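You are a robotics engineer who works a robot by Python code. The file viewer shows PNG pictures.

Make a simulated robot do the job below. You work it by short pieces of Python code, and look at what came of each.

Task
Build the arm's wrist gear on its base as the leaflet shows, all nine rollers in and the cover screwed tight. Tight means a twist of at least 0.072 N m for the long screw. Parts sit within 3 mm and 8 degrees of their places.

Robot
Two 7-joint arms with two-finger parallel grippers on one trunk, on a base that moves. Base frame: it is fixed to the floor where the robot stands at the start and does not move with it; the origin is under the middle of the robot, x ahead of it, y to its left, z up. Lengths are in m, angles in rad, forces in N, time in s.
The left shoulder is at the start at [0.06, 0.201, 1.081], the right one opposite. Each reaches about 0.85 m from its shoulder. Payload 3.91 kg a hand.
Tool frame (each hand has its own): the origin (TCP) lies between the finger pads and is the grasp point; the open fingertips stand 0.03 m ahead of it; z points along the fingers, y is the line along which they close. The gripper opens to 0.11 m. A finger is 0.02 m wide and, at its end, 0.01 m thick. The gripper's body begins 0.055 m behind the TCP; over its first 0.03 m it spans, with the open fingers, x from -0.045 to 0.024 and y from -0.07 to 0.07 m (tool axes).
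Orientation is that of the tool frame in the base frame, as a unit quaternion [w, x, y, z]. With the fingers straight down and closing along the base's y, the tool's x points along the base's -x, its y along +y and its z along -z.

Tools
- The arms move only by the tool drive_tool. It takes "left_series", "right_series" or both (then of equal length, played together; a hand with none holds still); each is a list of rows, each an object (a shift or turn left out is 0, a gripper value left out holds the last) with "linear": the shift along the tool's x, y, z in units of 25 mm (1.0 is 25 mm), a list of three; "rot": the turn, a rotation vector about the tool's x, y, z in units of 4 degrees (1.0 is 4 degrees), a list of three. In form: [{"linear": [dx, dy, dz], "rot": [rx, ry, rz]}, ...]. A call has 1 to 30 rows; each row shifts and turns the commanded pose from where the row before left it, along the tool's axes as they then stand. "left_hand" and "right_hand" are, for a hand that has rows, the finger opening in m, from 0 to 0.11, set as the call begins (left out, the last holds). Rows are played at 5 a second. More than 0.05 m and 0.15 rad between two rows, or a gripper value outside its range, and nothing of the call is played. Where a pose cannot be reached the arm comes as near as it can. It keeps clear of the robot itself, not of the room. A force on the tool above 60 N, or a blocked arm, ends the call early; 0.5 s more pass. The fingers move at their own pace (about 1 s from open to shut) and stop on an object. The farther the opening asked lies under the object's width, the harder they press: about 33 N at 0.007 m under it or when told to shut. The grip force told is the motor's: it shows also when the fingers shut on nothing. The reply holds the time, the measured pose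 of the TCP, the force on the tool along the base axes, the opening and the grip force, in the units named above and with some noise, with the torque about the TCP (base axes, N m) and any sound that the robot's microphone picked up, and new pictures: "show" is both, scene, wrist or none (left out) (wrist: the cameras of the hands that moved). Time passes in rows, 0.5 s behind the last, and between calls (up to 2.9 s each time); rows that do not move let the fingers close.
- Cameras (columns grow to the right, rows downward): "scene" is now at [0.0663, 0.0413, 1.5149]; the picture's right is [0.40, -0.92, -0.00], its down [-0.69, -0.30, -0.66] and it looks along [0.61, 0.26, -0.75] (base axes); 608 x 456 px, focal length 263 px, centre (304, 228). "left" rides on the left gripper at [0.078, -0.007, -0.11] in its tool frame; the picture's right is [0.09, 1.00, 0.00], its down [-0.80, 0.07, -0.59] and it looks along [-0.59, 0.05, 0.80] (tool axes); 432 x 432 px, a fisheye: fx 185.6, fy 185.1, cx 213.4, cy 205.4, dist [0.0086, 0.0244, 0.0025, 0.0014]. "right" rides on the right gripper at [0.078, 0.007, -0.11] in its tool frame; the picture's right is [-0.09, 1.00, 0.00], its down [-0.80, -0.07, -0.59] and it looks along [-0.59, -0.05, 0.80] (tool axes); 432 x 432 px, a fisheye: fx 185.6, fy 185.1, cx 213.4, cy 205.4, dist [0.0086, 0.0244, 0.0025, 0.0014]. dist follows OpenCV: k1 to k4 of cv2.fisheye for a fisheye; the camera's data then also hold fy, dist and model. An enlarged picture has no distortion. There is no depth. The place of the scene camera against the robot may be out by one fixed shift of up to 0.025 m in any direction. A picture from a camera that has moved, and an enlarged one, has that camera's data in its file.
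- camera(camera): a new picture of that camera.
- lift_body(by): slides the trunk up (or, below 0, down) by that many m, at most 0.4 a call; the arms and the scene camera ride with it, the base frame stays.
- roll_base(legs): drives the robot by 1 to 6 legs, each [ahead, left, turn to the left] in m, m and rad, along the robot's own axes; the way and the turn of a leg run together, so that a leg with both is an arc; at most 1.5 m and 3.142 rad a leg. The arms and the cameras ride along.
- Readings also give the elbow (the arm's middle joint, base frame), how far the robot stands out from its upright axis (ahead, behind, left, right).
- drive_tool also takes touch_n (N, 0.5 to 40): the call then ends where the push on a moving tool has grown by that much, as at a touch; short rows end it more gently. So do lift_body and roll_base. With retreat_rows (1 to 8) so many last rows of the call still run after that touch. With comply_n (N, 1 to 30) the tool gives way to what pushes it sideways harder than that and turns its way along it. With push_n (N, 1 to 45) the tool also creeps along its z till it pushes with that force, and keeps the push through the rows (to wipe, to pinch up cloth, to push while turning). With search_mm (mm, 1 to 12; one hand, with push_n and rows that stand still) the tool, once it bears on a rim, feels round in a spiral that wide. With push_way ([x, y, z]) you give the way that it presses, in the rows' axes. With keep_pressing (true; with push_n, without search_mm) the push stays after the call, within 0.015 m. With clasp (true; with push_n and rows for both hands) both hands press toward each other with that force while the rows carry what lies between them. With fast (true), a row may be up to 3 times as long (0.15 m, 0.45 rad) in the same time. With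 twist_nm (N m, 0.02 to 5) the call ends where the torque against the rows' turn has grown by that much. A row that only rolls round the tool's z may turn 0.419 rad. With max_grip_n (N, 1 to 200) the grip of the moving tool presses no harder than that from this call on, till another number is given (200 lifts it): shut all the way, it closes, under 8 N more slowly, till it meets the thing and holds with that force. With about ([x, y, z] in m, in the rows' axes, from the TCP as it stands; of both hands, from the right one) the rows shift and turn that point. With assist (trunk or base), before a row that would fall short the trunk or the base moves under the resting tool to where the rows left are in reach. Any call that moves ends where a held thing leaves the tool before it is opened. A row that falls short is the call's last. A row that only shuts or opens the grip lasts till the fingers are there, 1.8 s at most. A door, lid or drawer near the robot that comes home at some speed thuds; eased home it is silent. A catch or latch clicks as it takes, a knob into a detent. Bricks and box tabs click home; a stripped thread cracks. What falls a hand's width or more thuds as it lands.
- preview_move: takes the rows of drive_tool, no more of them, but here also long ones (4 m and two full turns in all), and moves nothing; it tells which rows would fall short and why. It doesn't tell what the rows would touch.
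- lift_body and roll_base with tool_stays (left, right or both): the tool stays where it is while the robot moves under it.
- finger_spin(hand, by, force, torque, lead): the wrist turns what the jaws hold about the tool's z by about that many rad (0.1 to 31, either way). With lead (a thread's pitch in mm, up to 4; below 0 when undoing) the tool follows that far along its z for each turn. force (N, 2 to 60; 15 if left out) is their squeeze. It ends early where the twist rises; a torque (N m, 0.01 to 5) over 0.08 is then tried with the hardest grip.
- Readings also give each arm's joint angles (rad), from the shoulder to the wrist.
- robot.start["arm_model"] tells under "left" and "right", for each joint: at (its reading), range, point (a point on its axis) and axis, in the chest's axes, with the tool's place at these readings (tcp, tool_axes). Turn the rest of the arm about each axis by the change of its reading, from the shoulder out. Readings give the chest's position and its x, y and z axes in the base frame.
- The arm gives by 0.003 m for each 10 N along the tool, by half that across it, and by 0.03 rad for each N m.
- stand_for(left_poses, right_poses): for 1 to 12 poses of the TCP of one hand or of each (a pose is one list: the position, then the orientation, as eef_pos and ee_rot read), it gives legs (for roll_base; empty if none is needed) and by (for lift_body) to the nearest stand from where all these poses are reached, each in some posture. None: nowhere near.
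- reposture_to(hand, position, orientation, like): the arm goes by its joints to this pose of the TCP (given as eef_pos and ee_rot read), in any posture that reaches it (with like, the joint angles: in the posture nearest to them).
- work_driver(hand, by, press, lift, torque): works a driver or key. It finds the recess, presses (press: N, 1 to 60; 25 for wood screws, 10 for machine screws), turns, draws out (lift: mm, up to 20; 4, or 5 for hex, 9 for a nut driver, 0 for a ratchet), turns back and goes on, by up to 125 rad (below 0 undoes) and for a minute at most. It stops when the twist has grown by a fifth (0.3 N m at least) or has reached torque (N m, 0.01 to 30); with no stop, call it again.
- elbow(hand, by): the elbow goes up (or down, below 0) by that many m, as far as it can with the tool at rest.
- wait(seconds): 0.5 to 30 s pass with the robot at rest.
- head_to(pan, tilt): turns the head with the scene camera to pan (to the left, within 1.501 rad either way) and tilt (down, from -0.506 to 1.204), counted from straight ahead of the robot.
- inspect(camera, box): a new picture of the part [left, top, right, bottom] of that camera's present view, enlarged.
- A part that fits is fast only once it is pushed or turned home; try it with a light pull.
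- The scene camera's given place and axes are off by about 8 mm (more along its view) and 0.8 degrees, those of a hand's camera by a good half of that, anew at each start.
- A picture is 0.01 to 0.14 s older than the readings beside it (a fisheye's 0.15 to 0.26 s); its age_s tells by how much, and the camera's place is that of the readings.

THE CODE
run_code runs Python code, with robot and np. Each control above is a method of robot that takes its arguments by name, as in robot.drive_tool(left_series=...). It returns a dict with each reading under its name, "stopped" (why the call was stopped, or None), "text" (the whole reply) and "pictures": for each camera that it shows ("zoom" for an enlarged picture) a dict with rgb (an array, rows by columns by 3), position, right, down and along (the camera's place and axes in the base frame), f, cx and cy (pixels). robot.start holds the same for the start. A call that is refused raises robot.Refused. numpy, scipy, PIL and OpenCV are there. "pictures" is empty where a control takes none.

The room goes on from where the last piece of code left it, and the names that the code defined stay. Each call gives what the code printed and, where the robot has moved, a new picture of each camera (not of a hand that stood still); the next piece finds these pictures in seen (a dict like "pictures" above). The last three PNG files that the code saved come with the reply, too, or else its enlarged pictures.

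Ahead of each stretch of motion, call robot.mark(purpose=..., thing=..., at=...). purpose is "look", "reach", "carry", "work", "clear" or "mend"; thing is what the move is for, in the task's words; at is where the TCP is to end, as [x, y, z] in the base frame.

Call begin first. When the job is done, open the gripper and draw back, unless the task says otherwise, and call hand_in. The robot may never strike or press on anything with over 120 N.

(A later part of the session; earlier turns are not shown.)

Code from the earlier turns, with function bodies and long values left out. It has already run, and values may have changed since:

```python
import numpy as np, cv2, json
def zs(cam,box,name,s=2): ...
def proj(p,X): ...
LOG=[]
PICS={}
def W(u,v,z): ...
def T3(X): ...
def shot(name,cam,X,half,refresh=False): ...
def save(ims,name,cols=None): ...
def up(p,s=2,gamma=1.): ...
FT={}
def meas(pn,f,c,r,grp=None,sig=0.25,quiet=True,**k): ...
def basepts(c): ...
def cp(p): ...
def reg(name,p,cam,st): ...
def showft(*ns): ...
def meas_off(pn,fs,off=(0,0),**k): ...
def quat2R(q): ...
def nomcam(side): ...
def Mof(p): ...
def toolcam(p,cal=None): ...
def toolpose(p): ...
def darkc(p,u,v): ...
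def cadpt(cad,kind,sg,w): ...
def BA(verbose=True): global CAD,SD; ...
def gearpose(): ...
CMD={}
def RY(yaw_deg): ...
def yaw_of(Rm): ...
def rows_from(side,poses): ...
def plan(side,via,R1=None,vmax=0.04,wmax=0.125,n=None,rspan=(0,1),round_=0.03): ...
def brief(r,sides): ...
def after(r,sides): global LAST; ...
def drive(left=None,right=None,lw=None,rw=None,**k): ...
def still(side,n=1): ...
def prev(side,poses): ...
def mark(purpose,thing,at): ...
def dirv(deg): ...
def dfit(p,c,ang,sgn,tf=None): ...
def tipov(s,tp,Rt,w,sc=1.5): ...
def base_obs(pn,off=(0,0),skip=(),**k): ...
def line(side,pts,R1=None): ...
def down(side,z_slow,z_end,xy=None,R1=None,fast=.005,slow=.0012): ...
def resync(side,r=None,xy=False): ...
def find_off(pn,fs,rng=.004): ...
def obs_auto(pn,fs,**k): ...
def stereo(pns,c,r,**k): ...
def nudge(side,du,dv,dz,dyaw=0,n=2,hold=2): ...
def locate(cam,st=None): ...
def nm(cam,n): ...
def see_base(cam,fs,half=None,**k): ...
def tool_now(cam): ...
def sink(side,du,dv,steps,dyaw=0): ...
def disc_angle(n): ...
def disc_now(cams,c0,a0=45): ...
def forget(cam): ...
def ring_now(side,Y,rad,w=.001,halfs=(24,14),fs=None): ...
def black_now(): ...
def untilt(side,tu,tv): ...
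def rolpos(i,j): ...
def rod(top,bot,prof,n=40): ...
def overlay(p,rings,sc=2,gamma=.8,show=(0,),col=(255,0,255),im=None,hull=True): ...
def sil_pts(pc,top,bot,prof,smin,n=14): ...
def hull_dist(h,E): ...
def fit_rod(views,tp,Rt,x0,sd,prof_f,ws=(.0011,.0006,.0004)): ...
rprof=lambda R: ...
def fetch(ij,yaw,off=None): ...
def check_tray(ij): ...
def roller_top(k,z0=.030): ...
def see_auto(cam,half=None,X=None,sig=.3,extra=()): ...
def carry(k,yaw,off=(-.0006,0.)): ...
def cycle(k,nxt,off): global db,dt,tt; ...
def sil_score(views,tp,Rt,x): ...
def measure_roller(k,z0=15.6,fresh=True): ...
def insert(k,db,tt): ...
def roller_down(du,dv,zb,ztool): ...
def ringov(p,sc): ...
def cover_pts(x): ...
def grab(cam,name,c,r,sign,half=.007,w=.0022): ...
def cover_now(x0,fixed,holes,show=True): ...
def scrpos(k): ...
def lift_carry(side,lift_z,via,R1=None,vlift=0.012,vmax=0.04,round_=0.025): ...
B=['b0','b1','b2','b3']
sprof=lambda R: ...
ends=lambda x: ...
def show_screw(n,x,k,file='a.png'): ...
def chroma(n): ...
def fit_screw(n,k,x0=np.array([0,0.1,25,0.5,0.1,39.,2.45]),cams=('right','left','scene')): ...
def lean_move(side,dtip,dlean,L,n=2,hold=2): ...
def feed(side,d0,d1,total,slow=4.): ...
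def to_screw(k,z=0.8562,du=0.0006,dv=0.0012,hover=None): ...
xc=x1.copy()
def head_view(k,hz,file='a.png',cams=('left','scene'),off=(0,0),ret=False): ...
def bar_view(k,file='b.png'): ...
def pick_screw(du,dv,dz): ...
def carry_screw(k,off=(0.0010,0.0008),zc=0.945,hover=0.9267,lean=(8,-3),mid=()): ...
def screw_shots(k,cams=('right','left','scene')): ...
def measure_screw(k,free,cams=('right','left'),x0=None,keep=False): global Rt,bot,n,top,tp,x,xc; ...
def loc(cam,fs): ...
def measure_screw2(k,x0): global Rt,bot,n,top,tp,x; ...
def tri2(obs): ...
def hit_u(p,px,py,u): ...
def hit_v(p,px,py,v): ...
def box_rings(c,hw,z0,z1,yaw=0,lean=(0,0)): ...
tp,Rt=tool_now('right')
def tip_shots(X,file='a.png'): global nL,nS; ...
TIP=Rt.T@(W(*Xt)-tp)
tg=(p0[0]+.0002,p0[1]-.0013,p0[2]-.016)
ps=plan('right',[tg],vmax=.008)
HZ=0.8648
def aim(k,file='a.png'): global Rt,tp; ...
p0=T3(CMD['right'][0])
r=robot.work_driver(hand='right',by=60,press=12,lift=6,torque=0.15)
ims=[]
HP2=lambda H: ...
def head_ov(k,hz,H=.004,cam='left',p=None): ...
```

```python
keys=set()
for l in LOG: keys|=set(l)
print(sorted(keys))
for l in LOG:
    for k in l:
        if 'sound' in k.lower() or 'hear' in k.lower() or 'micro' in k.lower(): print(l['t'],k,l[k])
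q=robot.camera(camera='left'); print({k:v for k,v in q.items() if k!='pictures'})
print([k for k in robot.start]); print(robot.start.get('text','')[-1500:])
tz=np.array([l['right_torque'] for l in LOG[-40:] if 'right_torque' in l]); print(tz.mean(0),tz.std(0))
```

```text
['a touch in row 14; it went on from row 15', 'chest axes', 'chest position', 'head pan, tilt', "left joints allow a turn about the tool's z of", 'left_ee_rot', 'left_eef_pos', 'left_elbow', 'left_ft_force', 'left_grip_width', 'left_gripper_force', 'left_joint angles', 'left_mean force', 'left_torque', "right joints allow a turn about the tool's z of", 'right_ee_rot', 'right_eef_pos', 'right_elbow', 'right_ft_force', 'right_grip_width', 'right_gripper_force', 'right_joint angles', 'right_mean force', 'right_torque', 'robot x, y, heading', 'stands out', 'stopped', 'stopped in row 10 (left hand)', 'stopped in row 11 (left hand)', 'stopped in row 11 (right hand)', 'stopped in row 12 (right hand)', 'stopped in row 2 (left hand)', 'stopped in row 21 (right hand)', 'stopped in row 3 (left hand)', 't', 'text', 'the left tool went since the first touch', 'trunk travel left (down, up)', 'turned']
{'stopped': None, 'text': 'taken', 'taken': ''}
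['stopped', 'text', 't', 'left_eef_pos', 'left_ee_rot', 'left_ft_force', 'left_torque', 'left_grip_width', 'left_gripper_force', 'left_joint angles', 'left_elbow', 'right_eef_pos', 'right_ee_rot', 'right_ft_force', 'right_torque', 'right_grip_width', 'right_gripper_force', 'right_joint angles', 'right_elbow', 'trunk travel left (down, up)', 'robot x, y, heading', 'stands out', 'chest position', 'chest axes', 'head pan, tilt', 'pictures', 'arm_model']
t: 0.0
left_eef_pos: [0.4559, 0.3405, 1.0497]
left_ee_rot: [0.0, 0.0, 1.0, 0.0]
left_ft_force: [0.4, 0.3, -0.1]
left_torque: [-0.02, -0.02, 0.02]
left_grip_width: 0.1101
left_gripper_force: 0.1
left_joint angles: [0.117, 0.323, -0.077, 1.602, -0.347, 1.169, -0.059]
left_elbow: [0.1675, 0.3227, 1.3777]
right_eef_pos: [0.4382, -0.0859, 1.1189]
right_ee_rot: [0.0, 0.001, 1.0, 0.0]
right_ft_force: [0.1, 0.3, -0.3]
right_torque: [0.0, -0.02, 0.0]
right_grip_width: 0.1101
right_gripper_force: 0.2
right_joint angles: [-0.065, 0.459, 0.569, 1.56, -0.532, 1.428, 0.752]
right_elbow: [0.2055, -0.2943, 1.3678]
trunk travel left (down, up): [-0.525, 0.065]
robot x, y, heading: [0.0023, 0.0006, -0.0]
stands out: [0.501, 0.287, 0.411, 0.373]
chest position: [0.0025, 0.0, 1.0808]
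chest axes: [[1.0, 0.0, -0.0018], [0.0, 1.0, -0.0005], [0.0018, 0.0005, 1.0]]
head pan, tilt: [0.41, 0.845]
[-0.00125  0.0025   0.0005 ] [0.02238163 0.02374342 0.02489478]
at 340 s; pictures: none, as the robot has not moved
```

```python
def sync_true(side='right',off=(-.0008,-.0012,-.0026),tilt_off=(3,3)):
    tp,Rt=tool_now(side); z=T3(Rt[:,2])*1e3; CMD[side]=(tp-W(*off),RY(yaw_of(Rt))); untilt(side,z[0]-tilt_off[0],z[1]-tilt_off[1])
    print('cmd now',(T3(CMD[side][0])*1e3).round(1),(T3(CMD[side][1][:,2])*1e3).round(1),round(yaw_of(Rt),2))
sync_true()
p0=T3(CMD['right'][0]); mark('work','screw',(p0[0],p0[1],p0[2]-.003))
def head_pic(k):
    h=cover_pts(xc)[k]; return up(shot('t','left',W(*(h+[0,0,.004])),3),2,.8)[250:650,200:640].copy()
ims=[head_pic(1)]
r=drive(right=still('right',8),push_n=12,keep_pressing=True)
print([l for l in r['text'].split('\n') if not l.startswith(('left','chest','head','robot','stands','trunk'))])
ims.append(head_pic(1))
for i in range(4):
    r=robot.wait(seconds=0.5); after(r,['right']); ims.append(head_pic(1))
    ex=[k for k in r if k not in keys and k!='pictures']
    if ex: print({k:r[k] for k in ex})
save(ims,'a.png',3)
```

```text
cmd now [ 685.7  -81.4 1035.2] [  11.6    4.3 -999.9] 0.11
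t=341.8 stopped=None
 right pos [ 685.  -82. 1031.] (vs cmd [-0.6 -0.5 -4.2]) yaw 0.16 tilt [13.9  9.8] F(uvz) [-0.3 -0.1  9.7] Tq [-0.05  0.19  0.  ] w 0.0421 gf 33.0 q [-0.37  0.58  0.27  1.71 -0.49  1.11  0.89]
 right joints allow a turn about the tool's z of: [3.316, -4.363]
['t: 341.8', 'right_eef_pos: [0.6727, 0.1532, 1.031]', 'right_ee_rot: [0.006, -0.172, 0.985, 0.006]', 'right_ft_force: [-0.2, -0.2, 9.7]', 'right_mean force: [-0.54, -0.55, 8.52]', 'right_still pressing with: 12', 'right_torque: [-0.11, 0.16, 0.0]', 'right_grip_width: 0.0421', 'right_gripper_force: 33.0', 'right_joint angles: [-0.368, 0.585, 0.274, 1.71, -0.49, 1.112, 0.888]', 'right_elbow: [0.5715, -0.1171, 1.3725]', "right joints allow a turn about the tool's z of: [3.316, -4.363]"]
t=343.6 stopped=None
 right pos [ 685.3  -82.7 1028.9] (vs cmd [-0.3 -1.3 -6.3]) yaw 0.16 tilt [16.2 11.4] F(uvz) [-0.7  0.1  8.5] Tq [0.01 0.08 0.14] w 0.0421 gf 32.9 q [-0.37  0.58  0.27  1.71 -0.49  1.11  0.89]
{'right_still pressing with': 12}
t=345.6 stopped=None
 right pos [ 684.8  -82.3 1030.4] (vs cmd [-0.8 -0.9 -4.8]) yaw 0.16 tilt [16.2 11.4] F(uvz) [ 0.3  1.2 10.1] Tq [-0.03 -0.08  0.04] w 0.0421 gf 33.1 q [-0.37  0.58  0.27  1.71 -0.49  1.11  0.89]
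{'right_still pressing with': 12}
t=347.5 stopped=None
 right pos [ 685.   -82.2 1030.3] (vs cmd [-0.7 -0.7 -4.9]) yaw 0.05 tilt [20.1 10.7] F(uvz) [-0.1  0.3 10.6] Tq [-0.13  0.12  0.16] w 0.0421 gf 32.8 q [-0.37  0.58  0.27  1.72 -0.49  1.1   0.89]
{'right_still pressing with': 12}
t=349.3 stopped=None
 right pos [ 684.9  -82.2 1030.2] (vs cmd [-0.7 -0.8 -5. ]) yaw 0.05 tilt [20.1 10.7] F(uvz) [-0.7  0.1  7.8] Tq [ 0.07 -0.05  0.07] w 0.0421 gf 33.4 q [-0.37  0.58  0.27  1.72 -0.49  1.1   0.89]
{'right_still pressing with': 12}
at 351 s; pictures: scene, a.png
```

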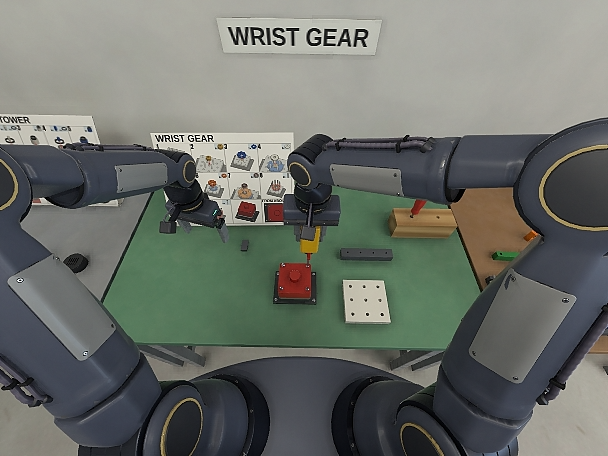

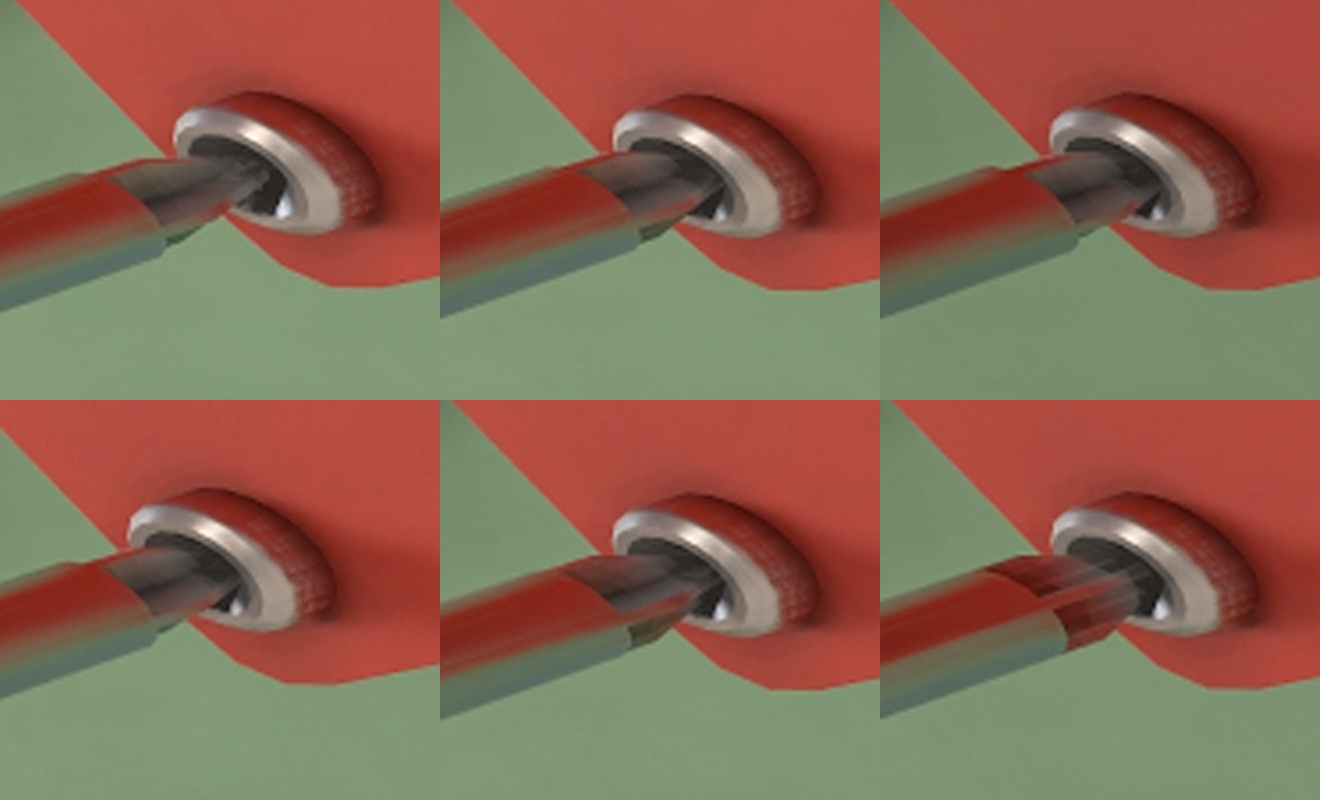

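```python
def to_head(k,zhover,zc=1.066,off=(.0008,.0005)):
    p0=T3(CMD['right'][0]); h=FT['c%d'%k]; tg=(h[0]+off[0],h[1]+off[1],zhover)
    mark('carry','electric screwdriver',tg)
    ps=lift_carry('right',p0[2]+.012,[(p0[0],p0[1],zc),(tg[0],tg[1],zc),tg],R1=RY(0),round_=0.012,vmax=.03)
    return drive(right=ps+[ps[-1]]*2)
r=to_head(3,1.0492,zc=1.068)
d=aim(3)
save(head_pic(1),'b.png')
```

```text
t=354.0 stopped=None
 right pos [ 616.5  -10.8 1039. ] (vs cmd [ -2.1   0.7 -10.2]) yaw 0.16 tilt [6.9 4.9] F(uvz) [-0.6 -0.6 -2.5] Tq [-0.01  0.01  0.  ] w 0.0421 gf 33.2 q [-0.57  0.61  0.31  1.75 -0.45  1.12  1.12]
 right joints allow a turn about the tool's z of: [2.967, -4.712]
left ['b0', 'b3'] [ 0.09  0.04  0.43  0.87  1.07 -1.4 ] rms 0.11
scene ['b1', 'b2', 'b3'] [ 0.05 -0.11  0.1  -0.01  0.08  0.1 ] rms 0.55
right ['b2', 'b3'] [-0.38 -0.01  0.07  0.01 -1.01  1.3 ] rms 0.14
tool [ 616.53  -11.81 1040.73] cmd [ 618.61  -11.45 1049.2 ] [    5.4     4.4 -1000. ]
predicted tip-head [-0.98  1.31  3.04]
at 354 s; pictures: scene, right, a.png, b.png
```

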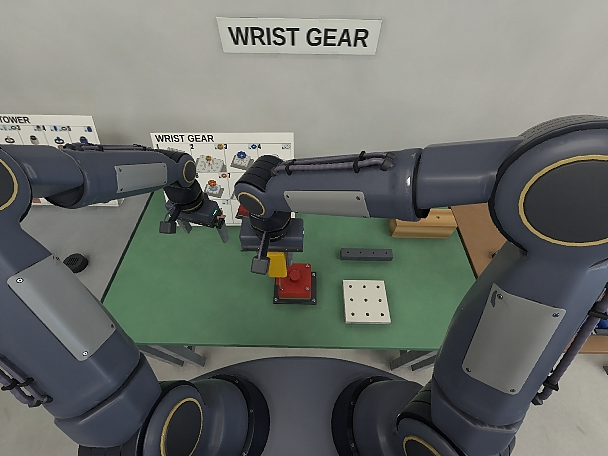

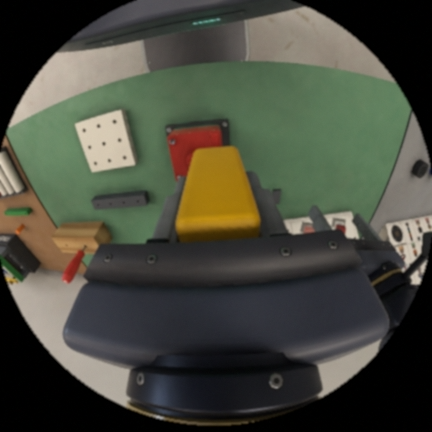

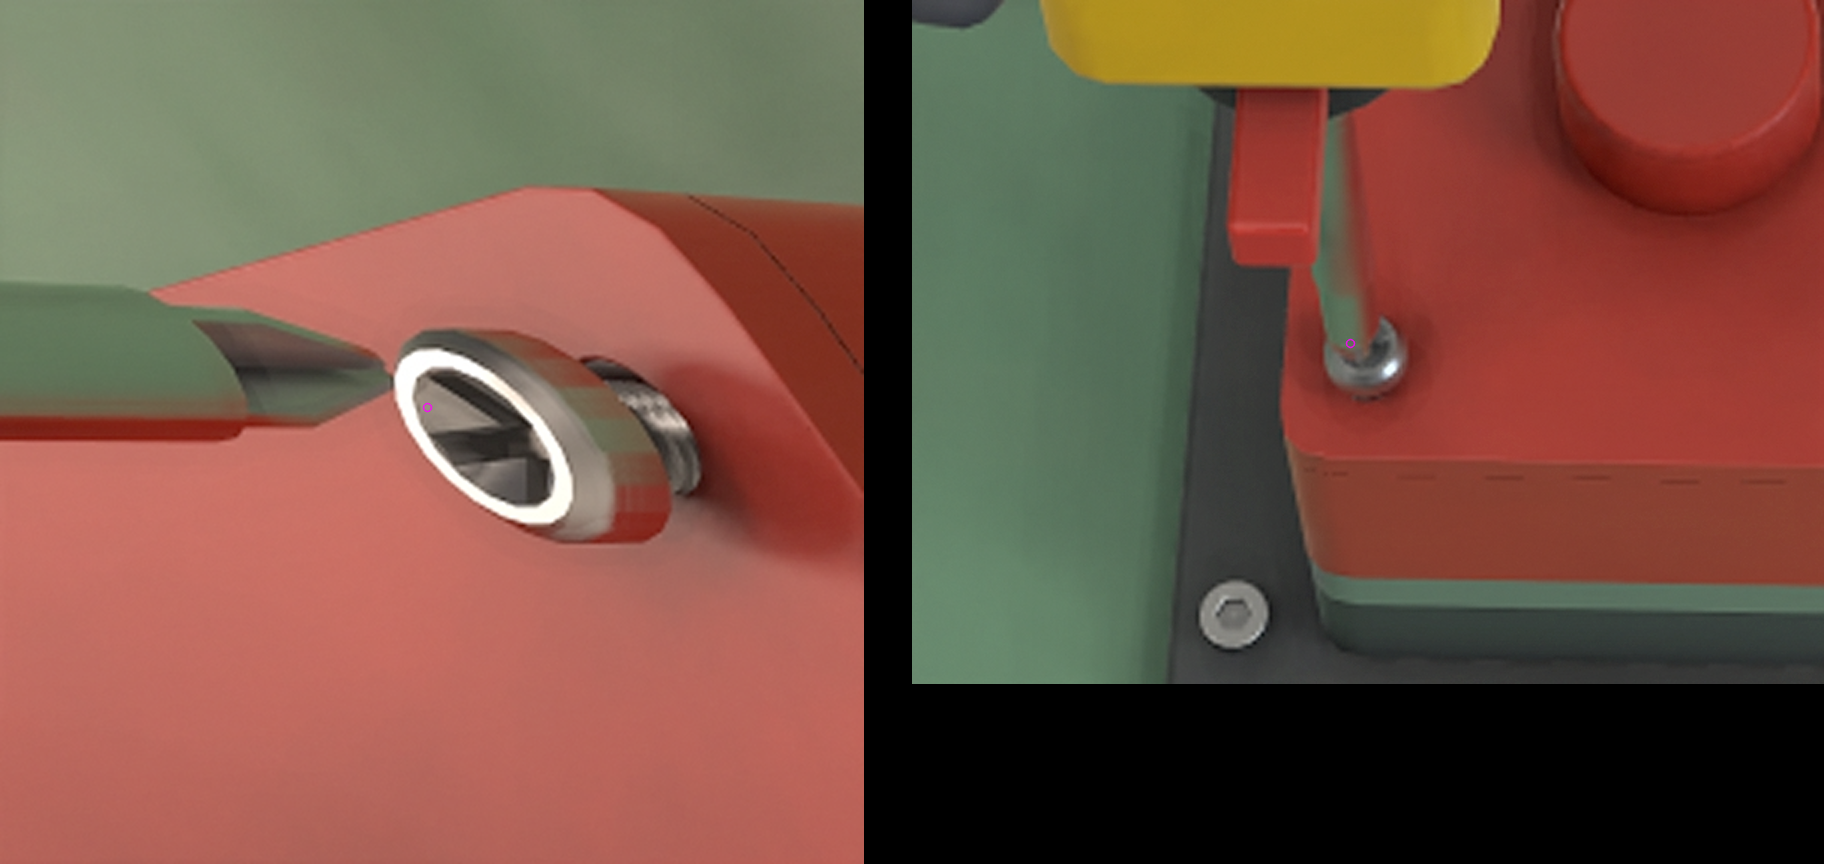

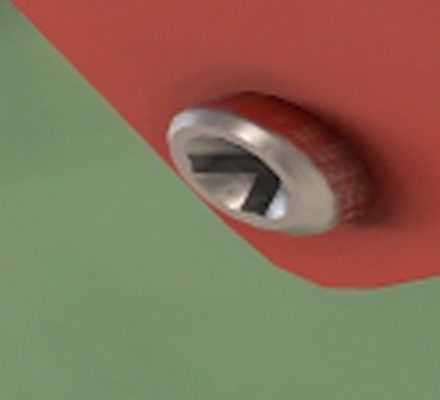

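```python
def tipfix(k,l,s):
    global TIP
    Xt,e=tri2([(nL,*l,2),(nS,s[0]-912,s[1],1.5)]); h=np.r_[FT['c%d'%k][:2],HZ]
    TIP=Rt.T@(W(*Xt)-tp); print('tip-head',((Xt-h)*1e3).round(2),e,'tip in tool frame',(TIP*1e3).round(2)); return Xt-h
im=up(PICS[nS],4,.8)[700:1150,950:1450]; save(im,'a.png')
d=tipfix(3,(388,376),(1353,356))
CMD['right']=(CMD['right'][0]-[0,0,.006],CMD['right'][1])
```

```text
tip-head [-2.43  0.85  3.26] [0.1 0.1] tip in tool frame [  2.08  -0.05 172.67]
at 354 s; pictures: a.png
```

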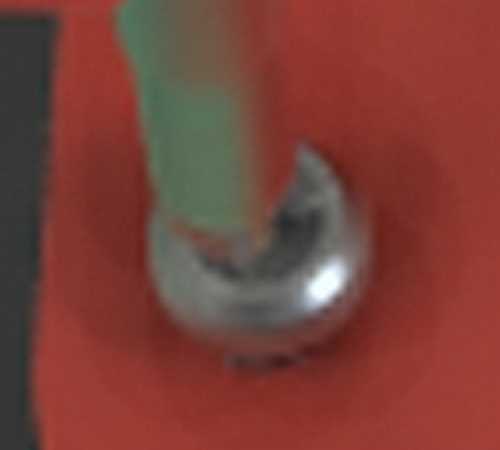

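```python
p0=T3(CMD['right'][0]); mark('reach','screw',(p0[0]+.0018,p0[1]-.0005,p0[2]+.001))
r=drive(right=nudge('right',.0018,-.0005,.001,n=1,hold=2))
d=aim(3,'b.png')
def run_driver(k,torque=0.10,press=12):
    p0=T3(CMD['right'][0]); mark('work','screw',(p0[0],p0[1],1.033))
    r=robot.work_driver(hand='right',by=60,press=press,lift=8,torque=torque); after(r,['right'])
    print([l for l in r['text'].split('\n') if not l.startswith(('left','chest','head','robot','stands','trunk','right_'))])
    aim(k); sync_true(); return r
if np.hypot(*d[:2])<.0016 and .002<d[2]<.009: r=run_driver(3)
```

```text
t=354.8 stopped=None
 right pos [ 617.7  -13.2 1041.1] (vs cmd [-2.7 -1.3 -3.1]) yaw 0.16 tilt [6.9 4.9] F(uvz) [-0.   0.2 -2.6] Tq [-0.02 -0.02  0.01] w 0.0421 gf 33.1 q [-0.57  0.6   0.31  1.75 -0.45  1.12  1.12]
 right joints allow a turn about the tool's z of: [3.142, -4.712]
left ['b0', 'b3'] [ 0.1   0.01  0.43  0.9   1.09 -1.4 ] rms 0.11
scene ['b1', 'b2', 'b3'] [ 0.06 -0.08  0.12 -0.04  0.08  0.11] rms 0.56
right ['b2', 'b3'] [-0.31 -1.29 -0.62  1.35  0.02 -0.82] rms 0.08
tool [ 618.08  -13.31 1041.14] cmd [ 620.41  -11.95 1044.2 ] [    6.8     3.6 -1000. ]
predicted tip-head [-0.65 -0.8   3.66]
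t=380.8 stopped=it turns freely and follows no thread
 right pos [ 616.2  -12.1 1030.3] (vs cmd [ -4.2  -0.2 -13.9]) yaw 0.05 tilt [19.1  4.8] F(uvz) [ 0.2  0.3 -3.7] Tq [0.05 0.   0.02] w 0.0421 gf 32.9 q [-0.58  0.61  0.29  1.78 -0.47  1.08  1.13]
 turned: 0.0
 stopped: it turns freely and follows no thread
['t: 380.8', 'turned: 0.0', 'stopped: it turns freely and follows no thread']
left ['b0', 'b3'] [ 0.13  0.03  0.42  0.88  1.09 -1.37] rms 0.11
scene ['b1', 'b2', 'b3'] [ 0.02 -0.09  0.11 -0.02  0.03  0.09] rms 0.55
right ['b2', 'b3'] [-0.02  0.4  -1.11  0.04  0.15 -0.87] rms 0.14
tool [ 617.2   -13.02 1030.78] cmd [ 620.41  -11.95 1044.2 ] [  18.9    6.6 -999.8]
predicted tip-head [ 0.57  0.01 -6.69]
cmd now [ 618.   -11.8 1033.4] [  15.9    3.6 -999.9] 0.16
at 381 s; pictures: scene, right, b.png, a.png
```

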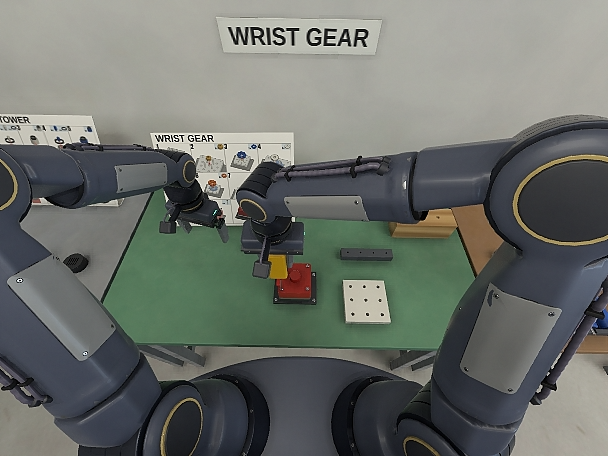

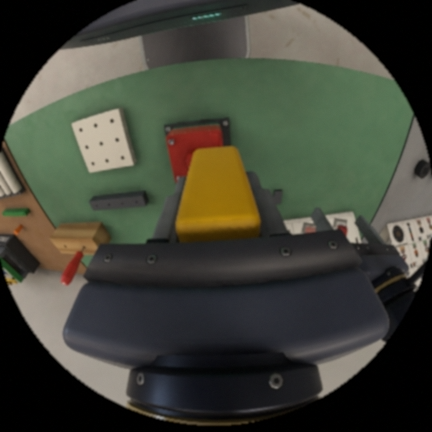

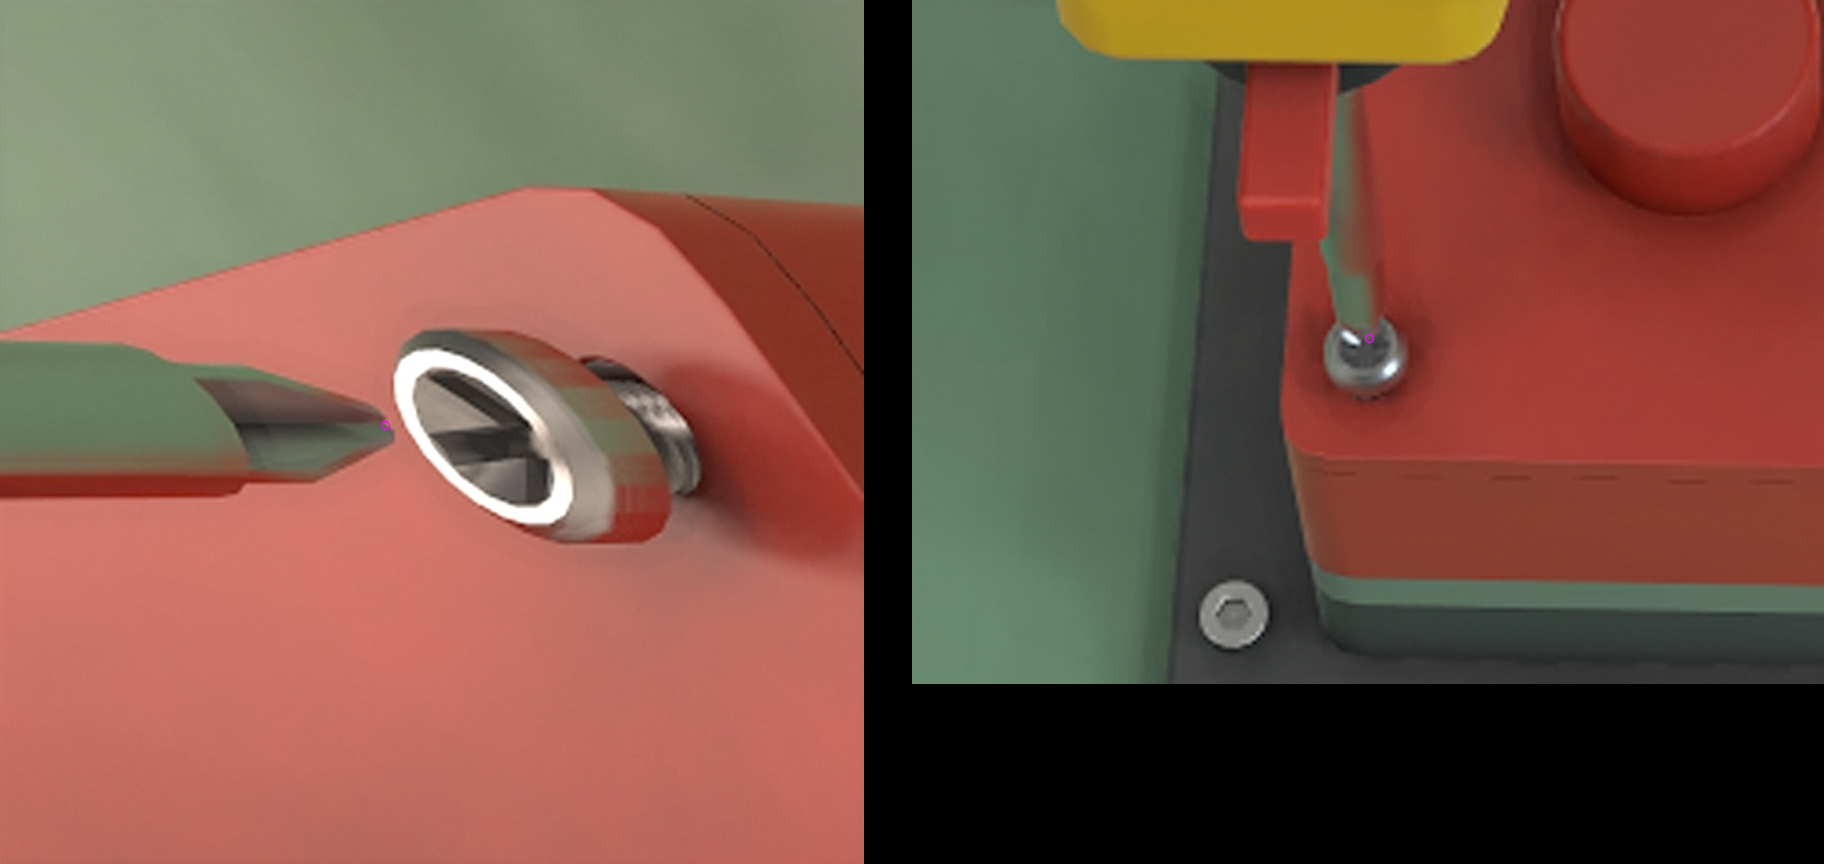

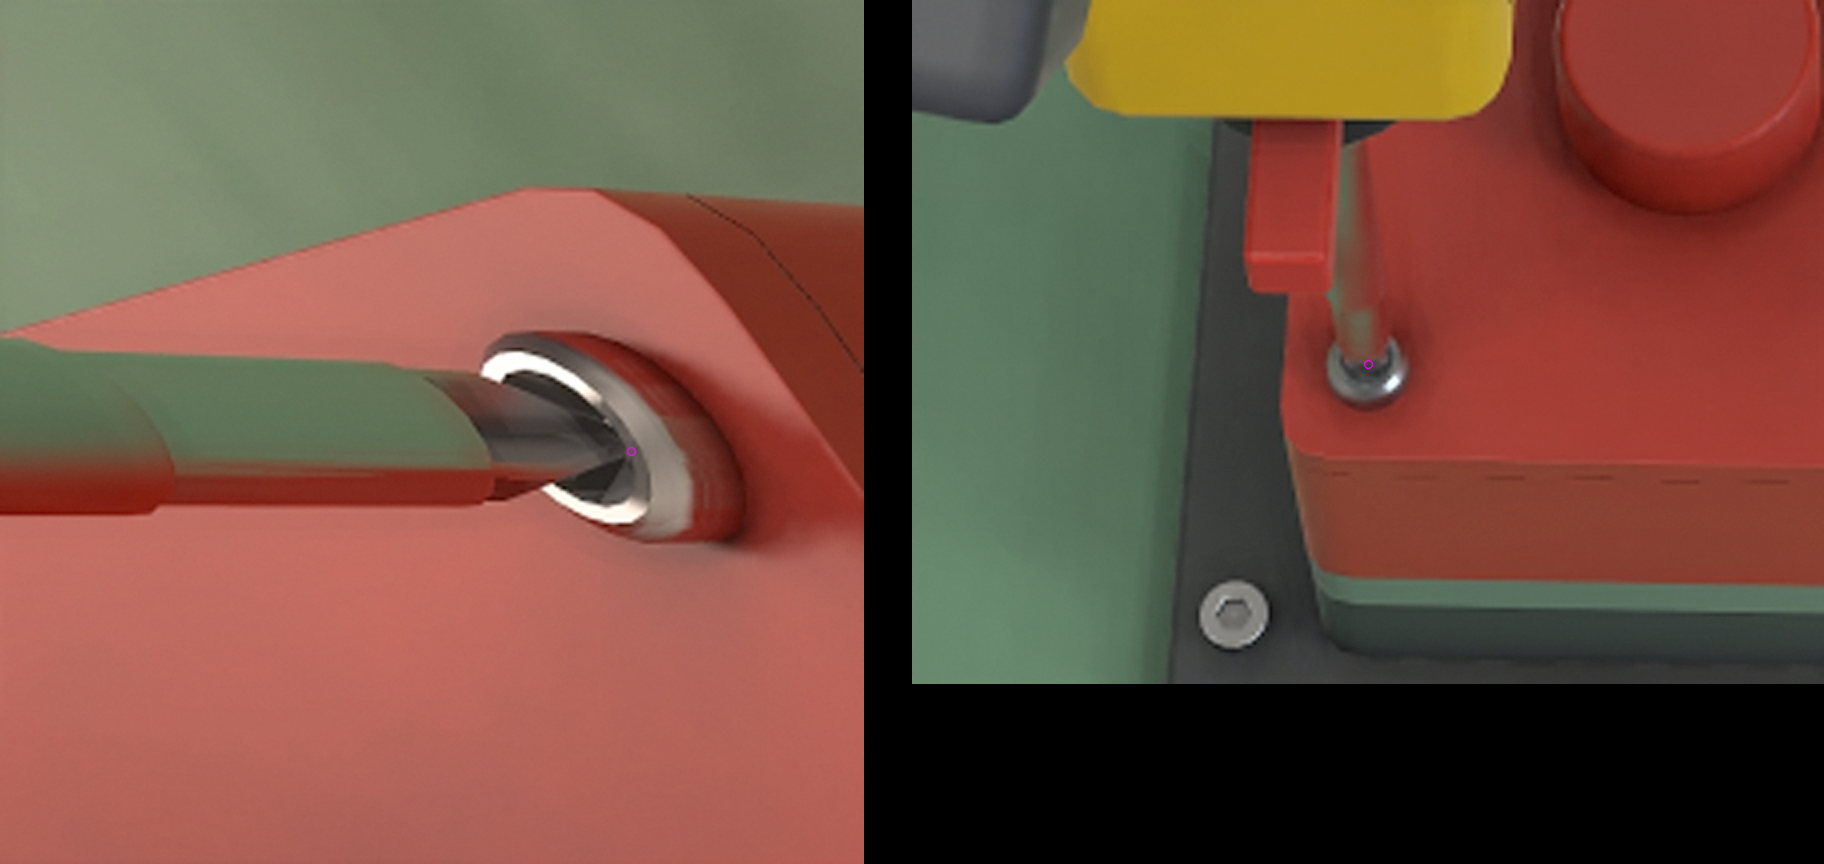

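```python
def head_pic(k):
    h=cover_pts(xc)[k]; return up(shot('t','left',W(*(h+[0,0,.004])),3),2,.8)[230:650,200:680].copy()
def press_rows(n,k,ims):
    r=drive(right=still('right',n),push_n=12,keep_pressing=True)
    ex=[q for q in r if q not in keys and q!='pictures' and 'still pressing' not in q]
    if ex: print({q:r[q] for q in ex})
    ims.append(head_pic(k)); return r
p0=T3(CMD['right'][0]); mark('work','screw',(p0[0],p0[1],1.030))
ims=[head_pic(3)]
r=press_rows(5,3,ims); r=press_rows(1,3,ims); r=press_rows(1,3,ims)
CMD['right']=(np.r_[CMD['right'][0][:2],r['right_eef_pos'][2]-.0005],CMD['right'][1])
r=to_head(0,1.0462,zc=1.052,off=(.0023,.0003))
ims.append(head_pic(3)); save(ims,'b.png',3)
d=aim(0)
```

```text
t=382.1 stopped=None
 right pos [ 615.3  -11.9 1028.6] (vs cmd [-2.7 -0.1 -4.8]) yaw 0.05 tilt [20.7  2.5] F(uvz) [-0.8 -0.9  8.9] Tq [-0.08  0.05  0.07] w 0.0421 gf 33.3 q [-0.58  0.62  0.29  1.78 -0.47  1.08  1.13]
 right joints allow a turn about the tool's z of: [2.967, -4.712]
t=383.9 stopped=None
 right pos [ 615.7  -13.1 1029.2] (vs cmd [-2.3 -1.3 -4.2]) yaw 0.16 tilt [23.   4.2] F(uvz) [ 0.1 -0.4  6.4] Tq [ 0.35 -0.5   0.04] w 0.0421 gf 32.6 q [-0.58  0.61  0.29  1.78 -0.47  1.08  1.13]
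 right joints allow a turn about the tool's z of: [2.967, -4.712]
t=385.6 stopped=None
 right pos [ 616.5  -12.9 1029. ] (vs cmd [-1.5 -1.1 -4.4]) yaw 0.28 tilt [21.7  8.5] F(uvz) [-0.1  0.1  8.6] Tq [ 0.01 -0.03  0.  ] w 0.0421 gf 33.0 q [-0.58  0.61  0.29  1.78 -0.47  1.07  1.13]
 right joints allow a turn about the tool's z of: [2.967, -4.712]
t=388.8 stopped=None
 right pos [ 688.4  -11.7 1042.2] (vs cmd [-0.6  0.1 -4. ]) yaw 0.16 tilt [2.3 1.6] F(uvz) [ 1.   0.1 -3.4] Tq [ 0.01  0.01 -0.02] w 0.0421 gf 33.1 q [-0.52  0.72  0.26  1.52 -0.46  1.2   0.97]
 right joints allow a turn about the tool's z of: [3.142, -4.363]
left ['b0', 'b3'] [ 0.12  0.02  0.36  0.84  1.   -1.27] rms 0.1
scene ['b0', 'b1', 'b2', 'b3'] [ 0.01 -0.11  0.27 -0.08  0.02 -0.06] rms 0.68
right ['b0', 'b3'] [-0.01  0.62 -0.25 -0.43 -0.41  0.61] rms 0.11
tool [ 689.05  -12.75 1043.89] cmd [ 689.01  -11.77 1046.2 ] [    1.7     1.1 -1000. ]
predicted tip-head [ 0.55 -0.54  6.42]
at 389 s; pictures: scene, right, b.png, a.png
```

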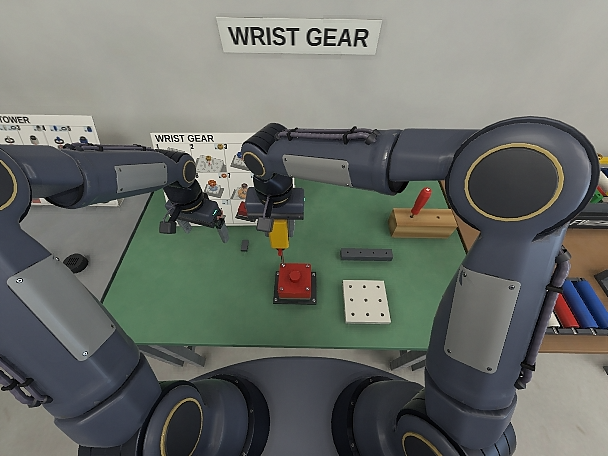

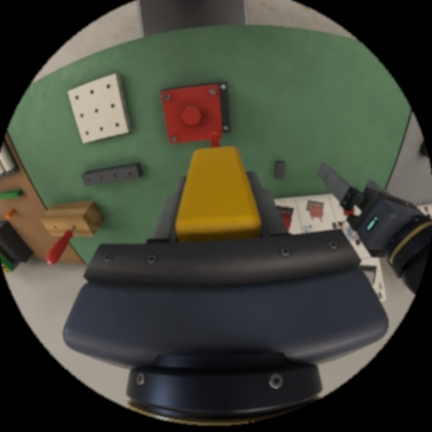

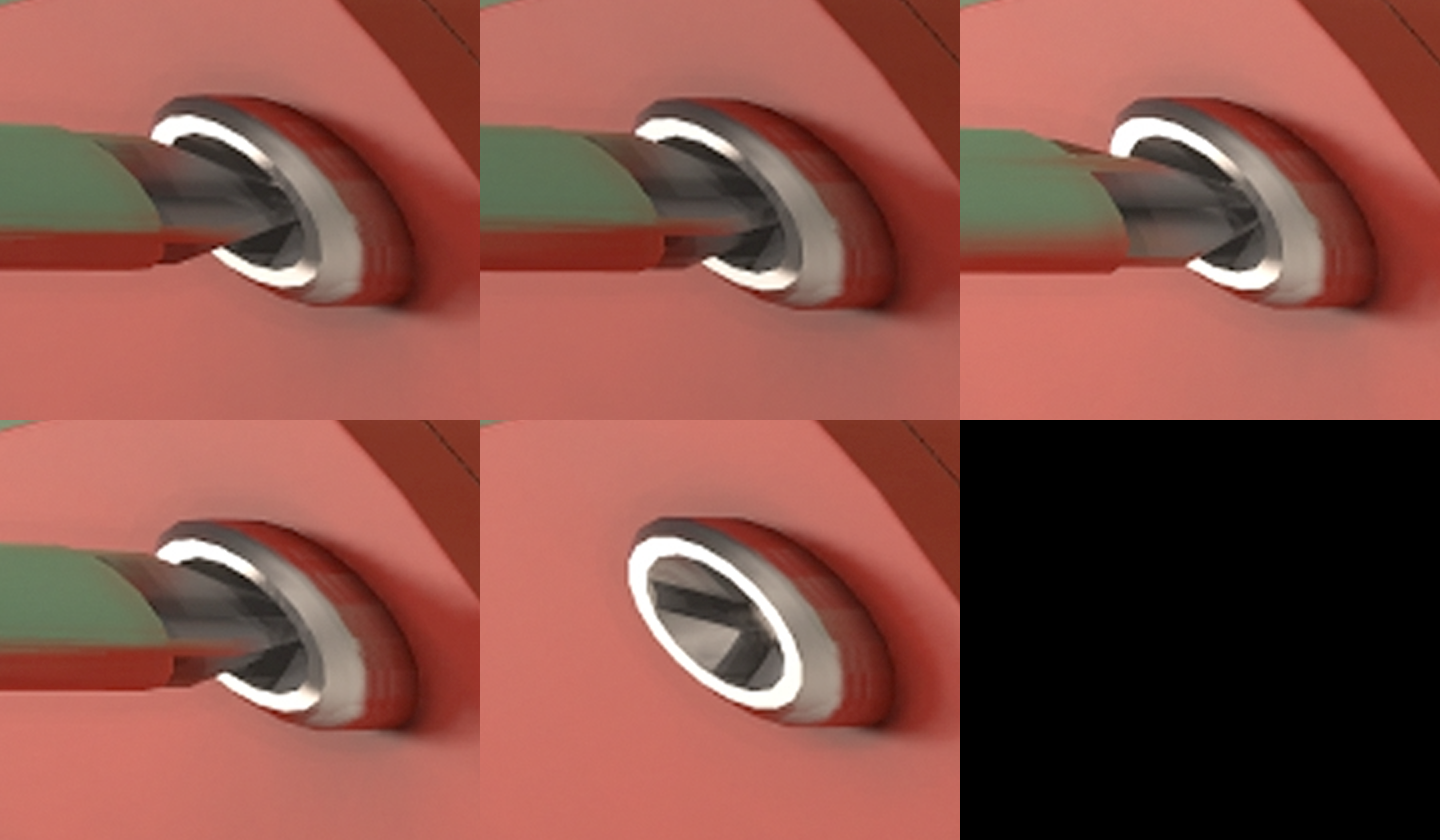

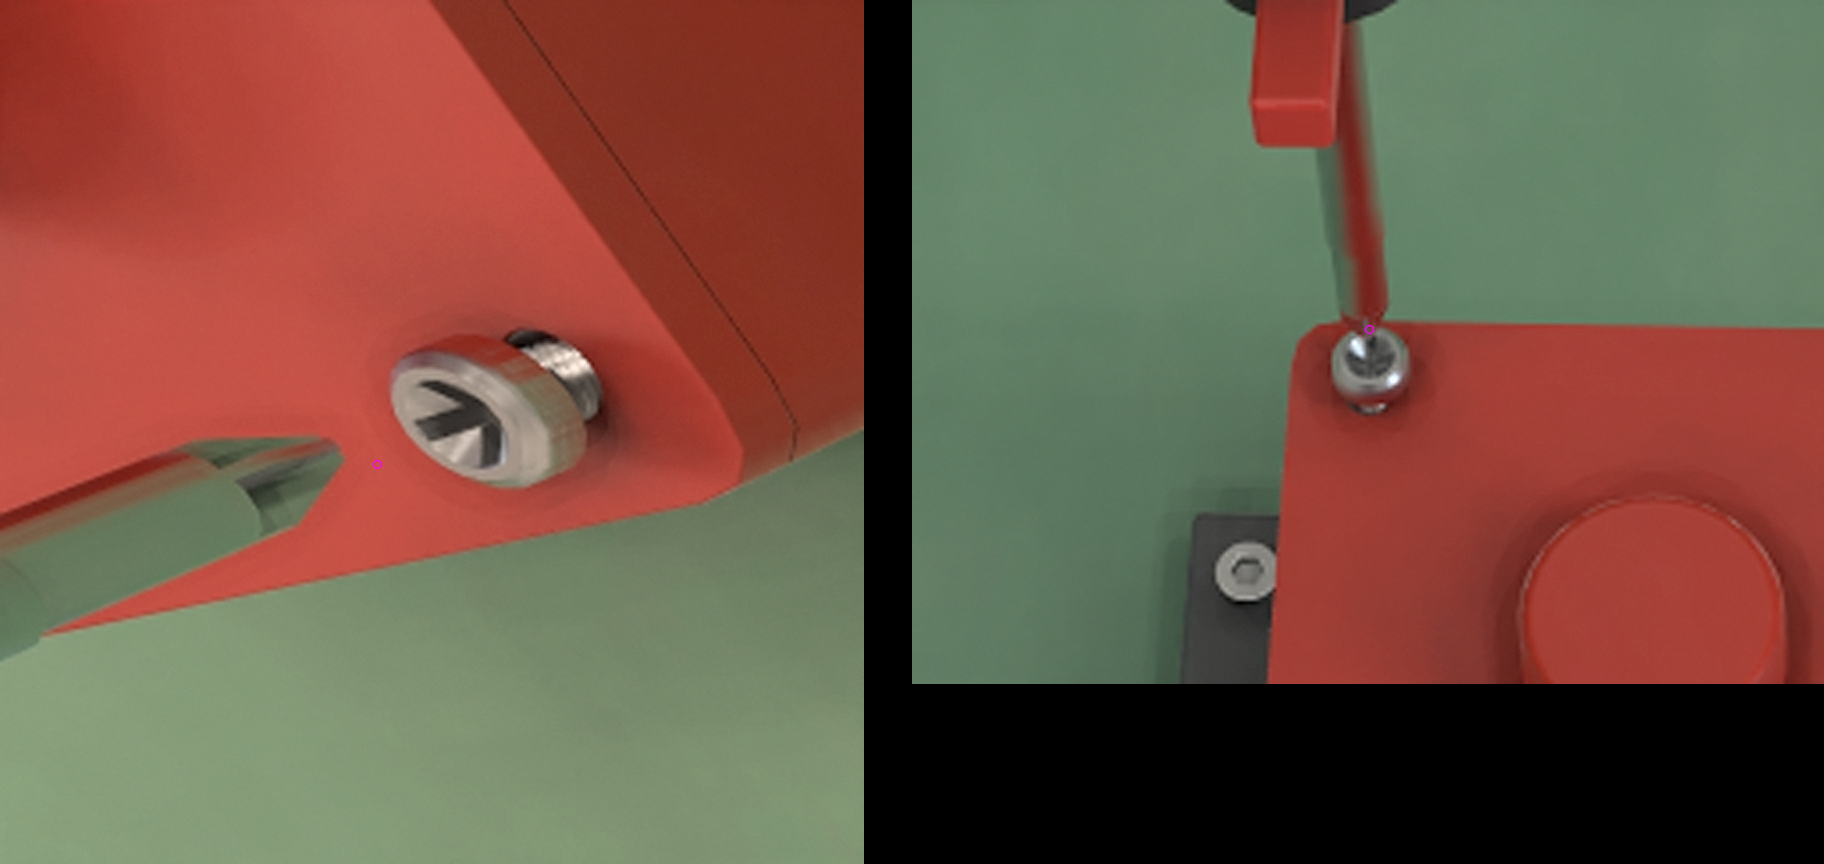

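```python
d=tipfix(0,(337,448),(1366,328))
zs('right',[150,110,285,245],'a.png',1.5)
```

```text
tip-head [-0.77 -0.2   8.56] [0.4 0.4] tip in tool frame [  3.4    0.29 170.53]
at 389 s; pictures: a.png
```

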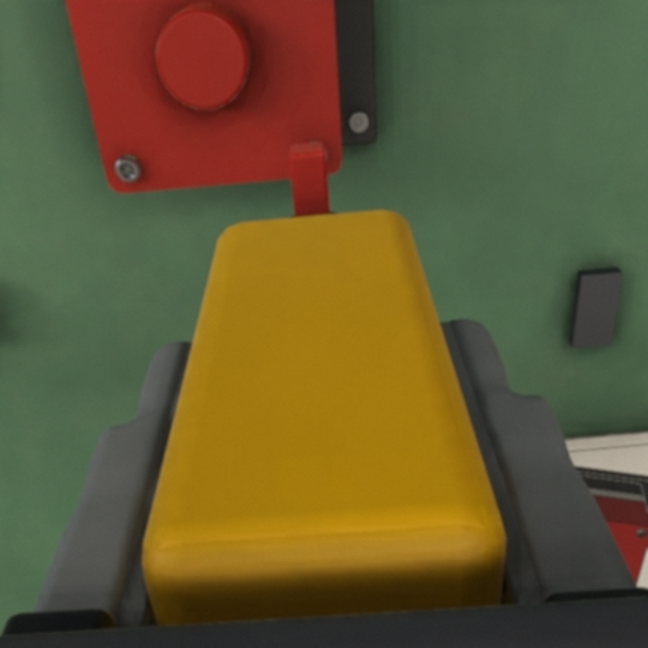

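```python
p0=T3(CMD['right'][0]); mark('reach','screw',(p0[0]-.002,p0[1],p0[2]-.0055))
r=drive(right=lean_move('right',(0.4,0.2,-5.5),(15,0),.1705,n=3))
d=aim(0)
```

```text
t=389.9 stopped=None
 right pos [ 685.1  -12.1 1037.2] (vs cmd [-1.7 -0.6 -3.5]) yaw 0.16 tilt [14.1 -0.4] F(uvz) [ 0.6 -0.4 -3.6] Tq [ 0.03 -0.03  0.  ] w 0.0421 gf 33.1 q [-0.52  0.71  0.26  1.54 -0.47  1.18  0.98]
 right joints allow a turn about the tool's z of: [3.142, -4.363]
left ['b0', 'b3'] [ 0.13  0.03  0.54  0.85  1.17 -1.4 ] rms 0.11
scene ['b0', 'b1', 'b2', 'b3'] [ 0.04 -0.12  0.24 -0.08  0.02 -0.12] rms 0.67
right ['b0', 'b3'] [-0.63 -0.65  0.22  0.51 -0.88  0.1 ] rms 0.1
tool [ 687.41  -12.18 1038.1 ] cmd [ 686.85  -11.57 1040.68] [  14.8    0.1 -999.9]
predicted tip-head [-0.17  0.2   2.75]
at 390 s; pictures: scene, right, a.png
```

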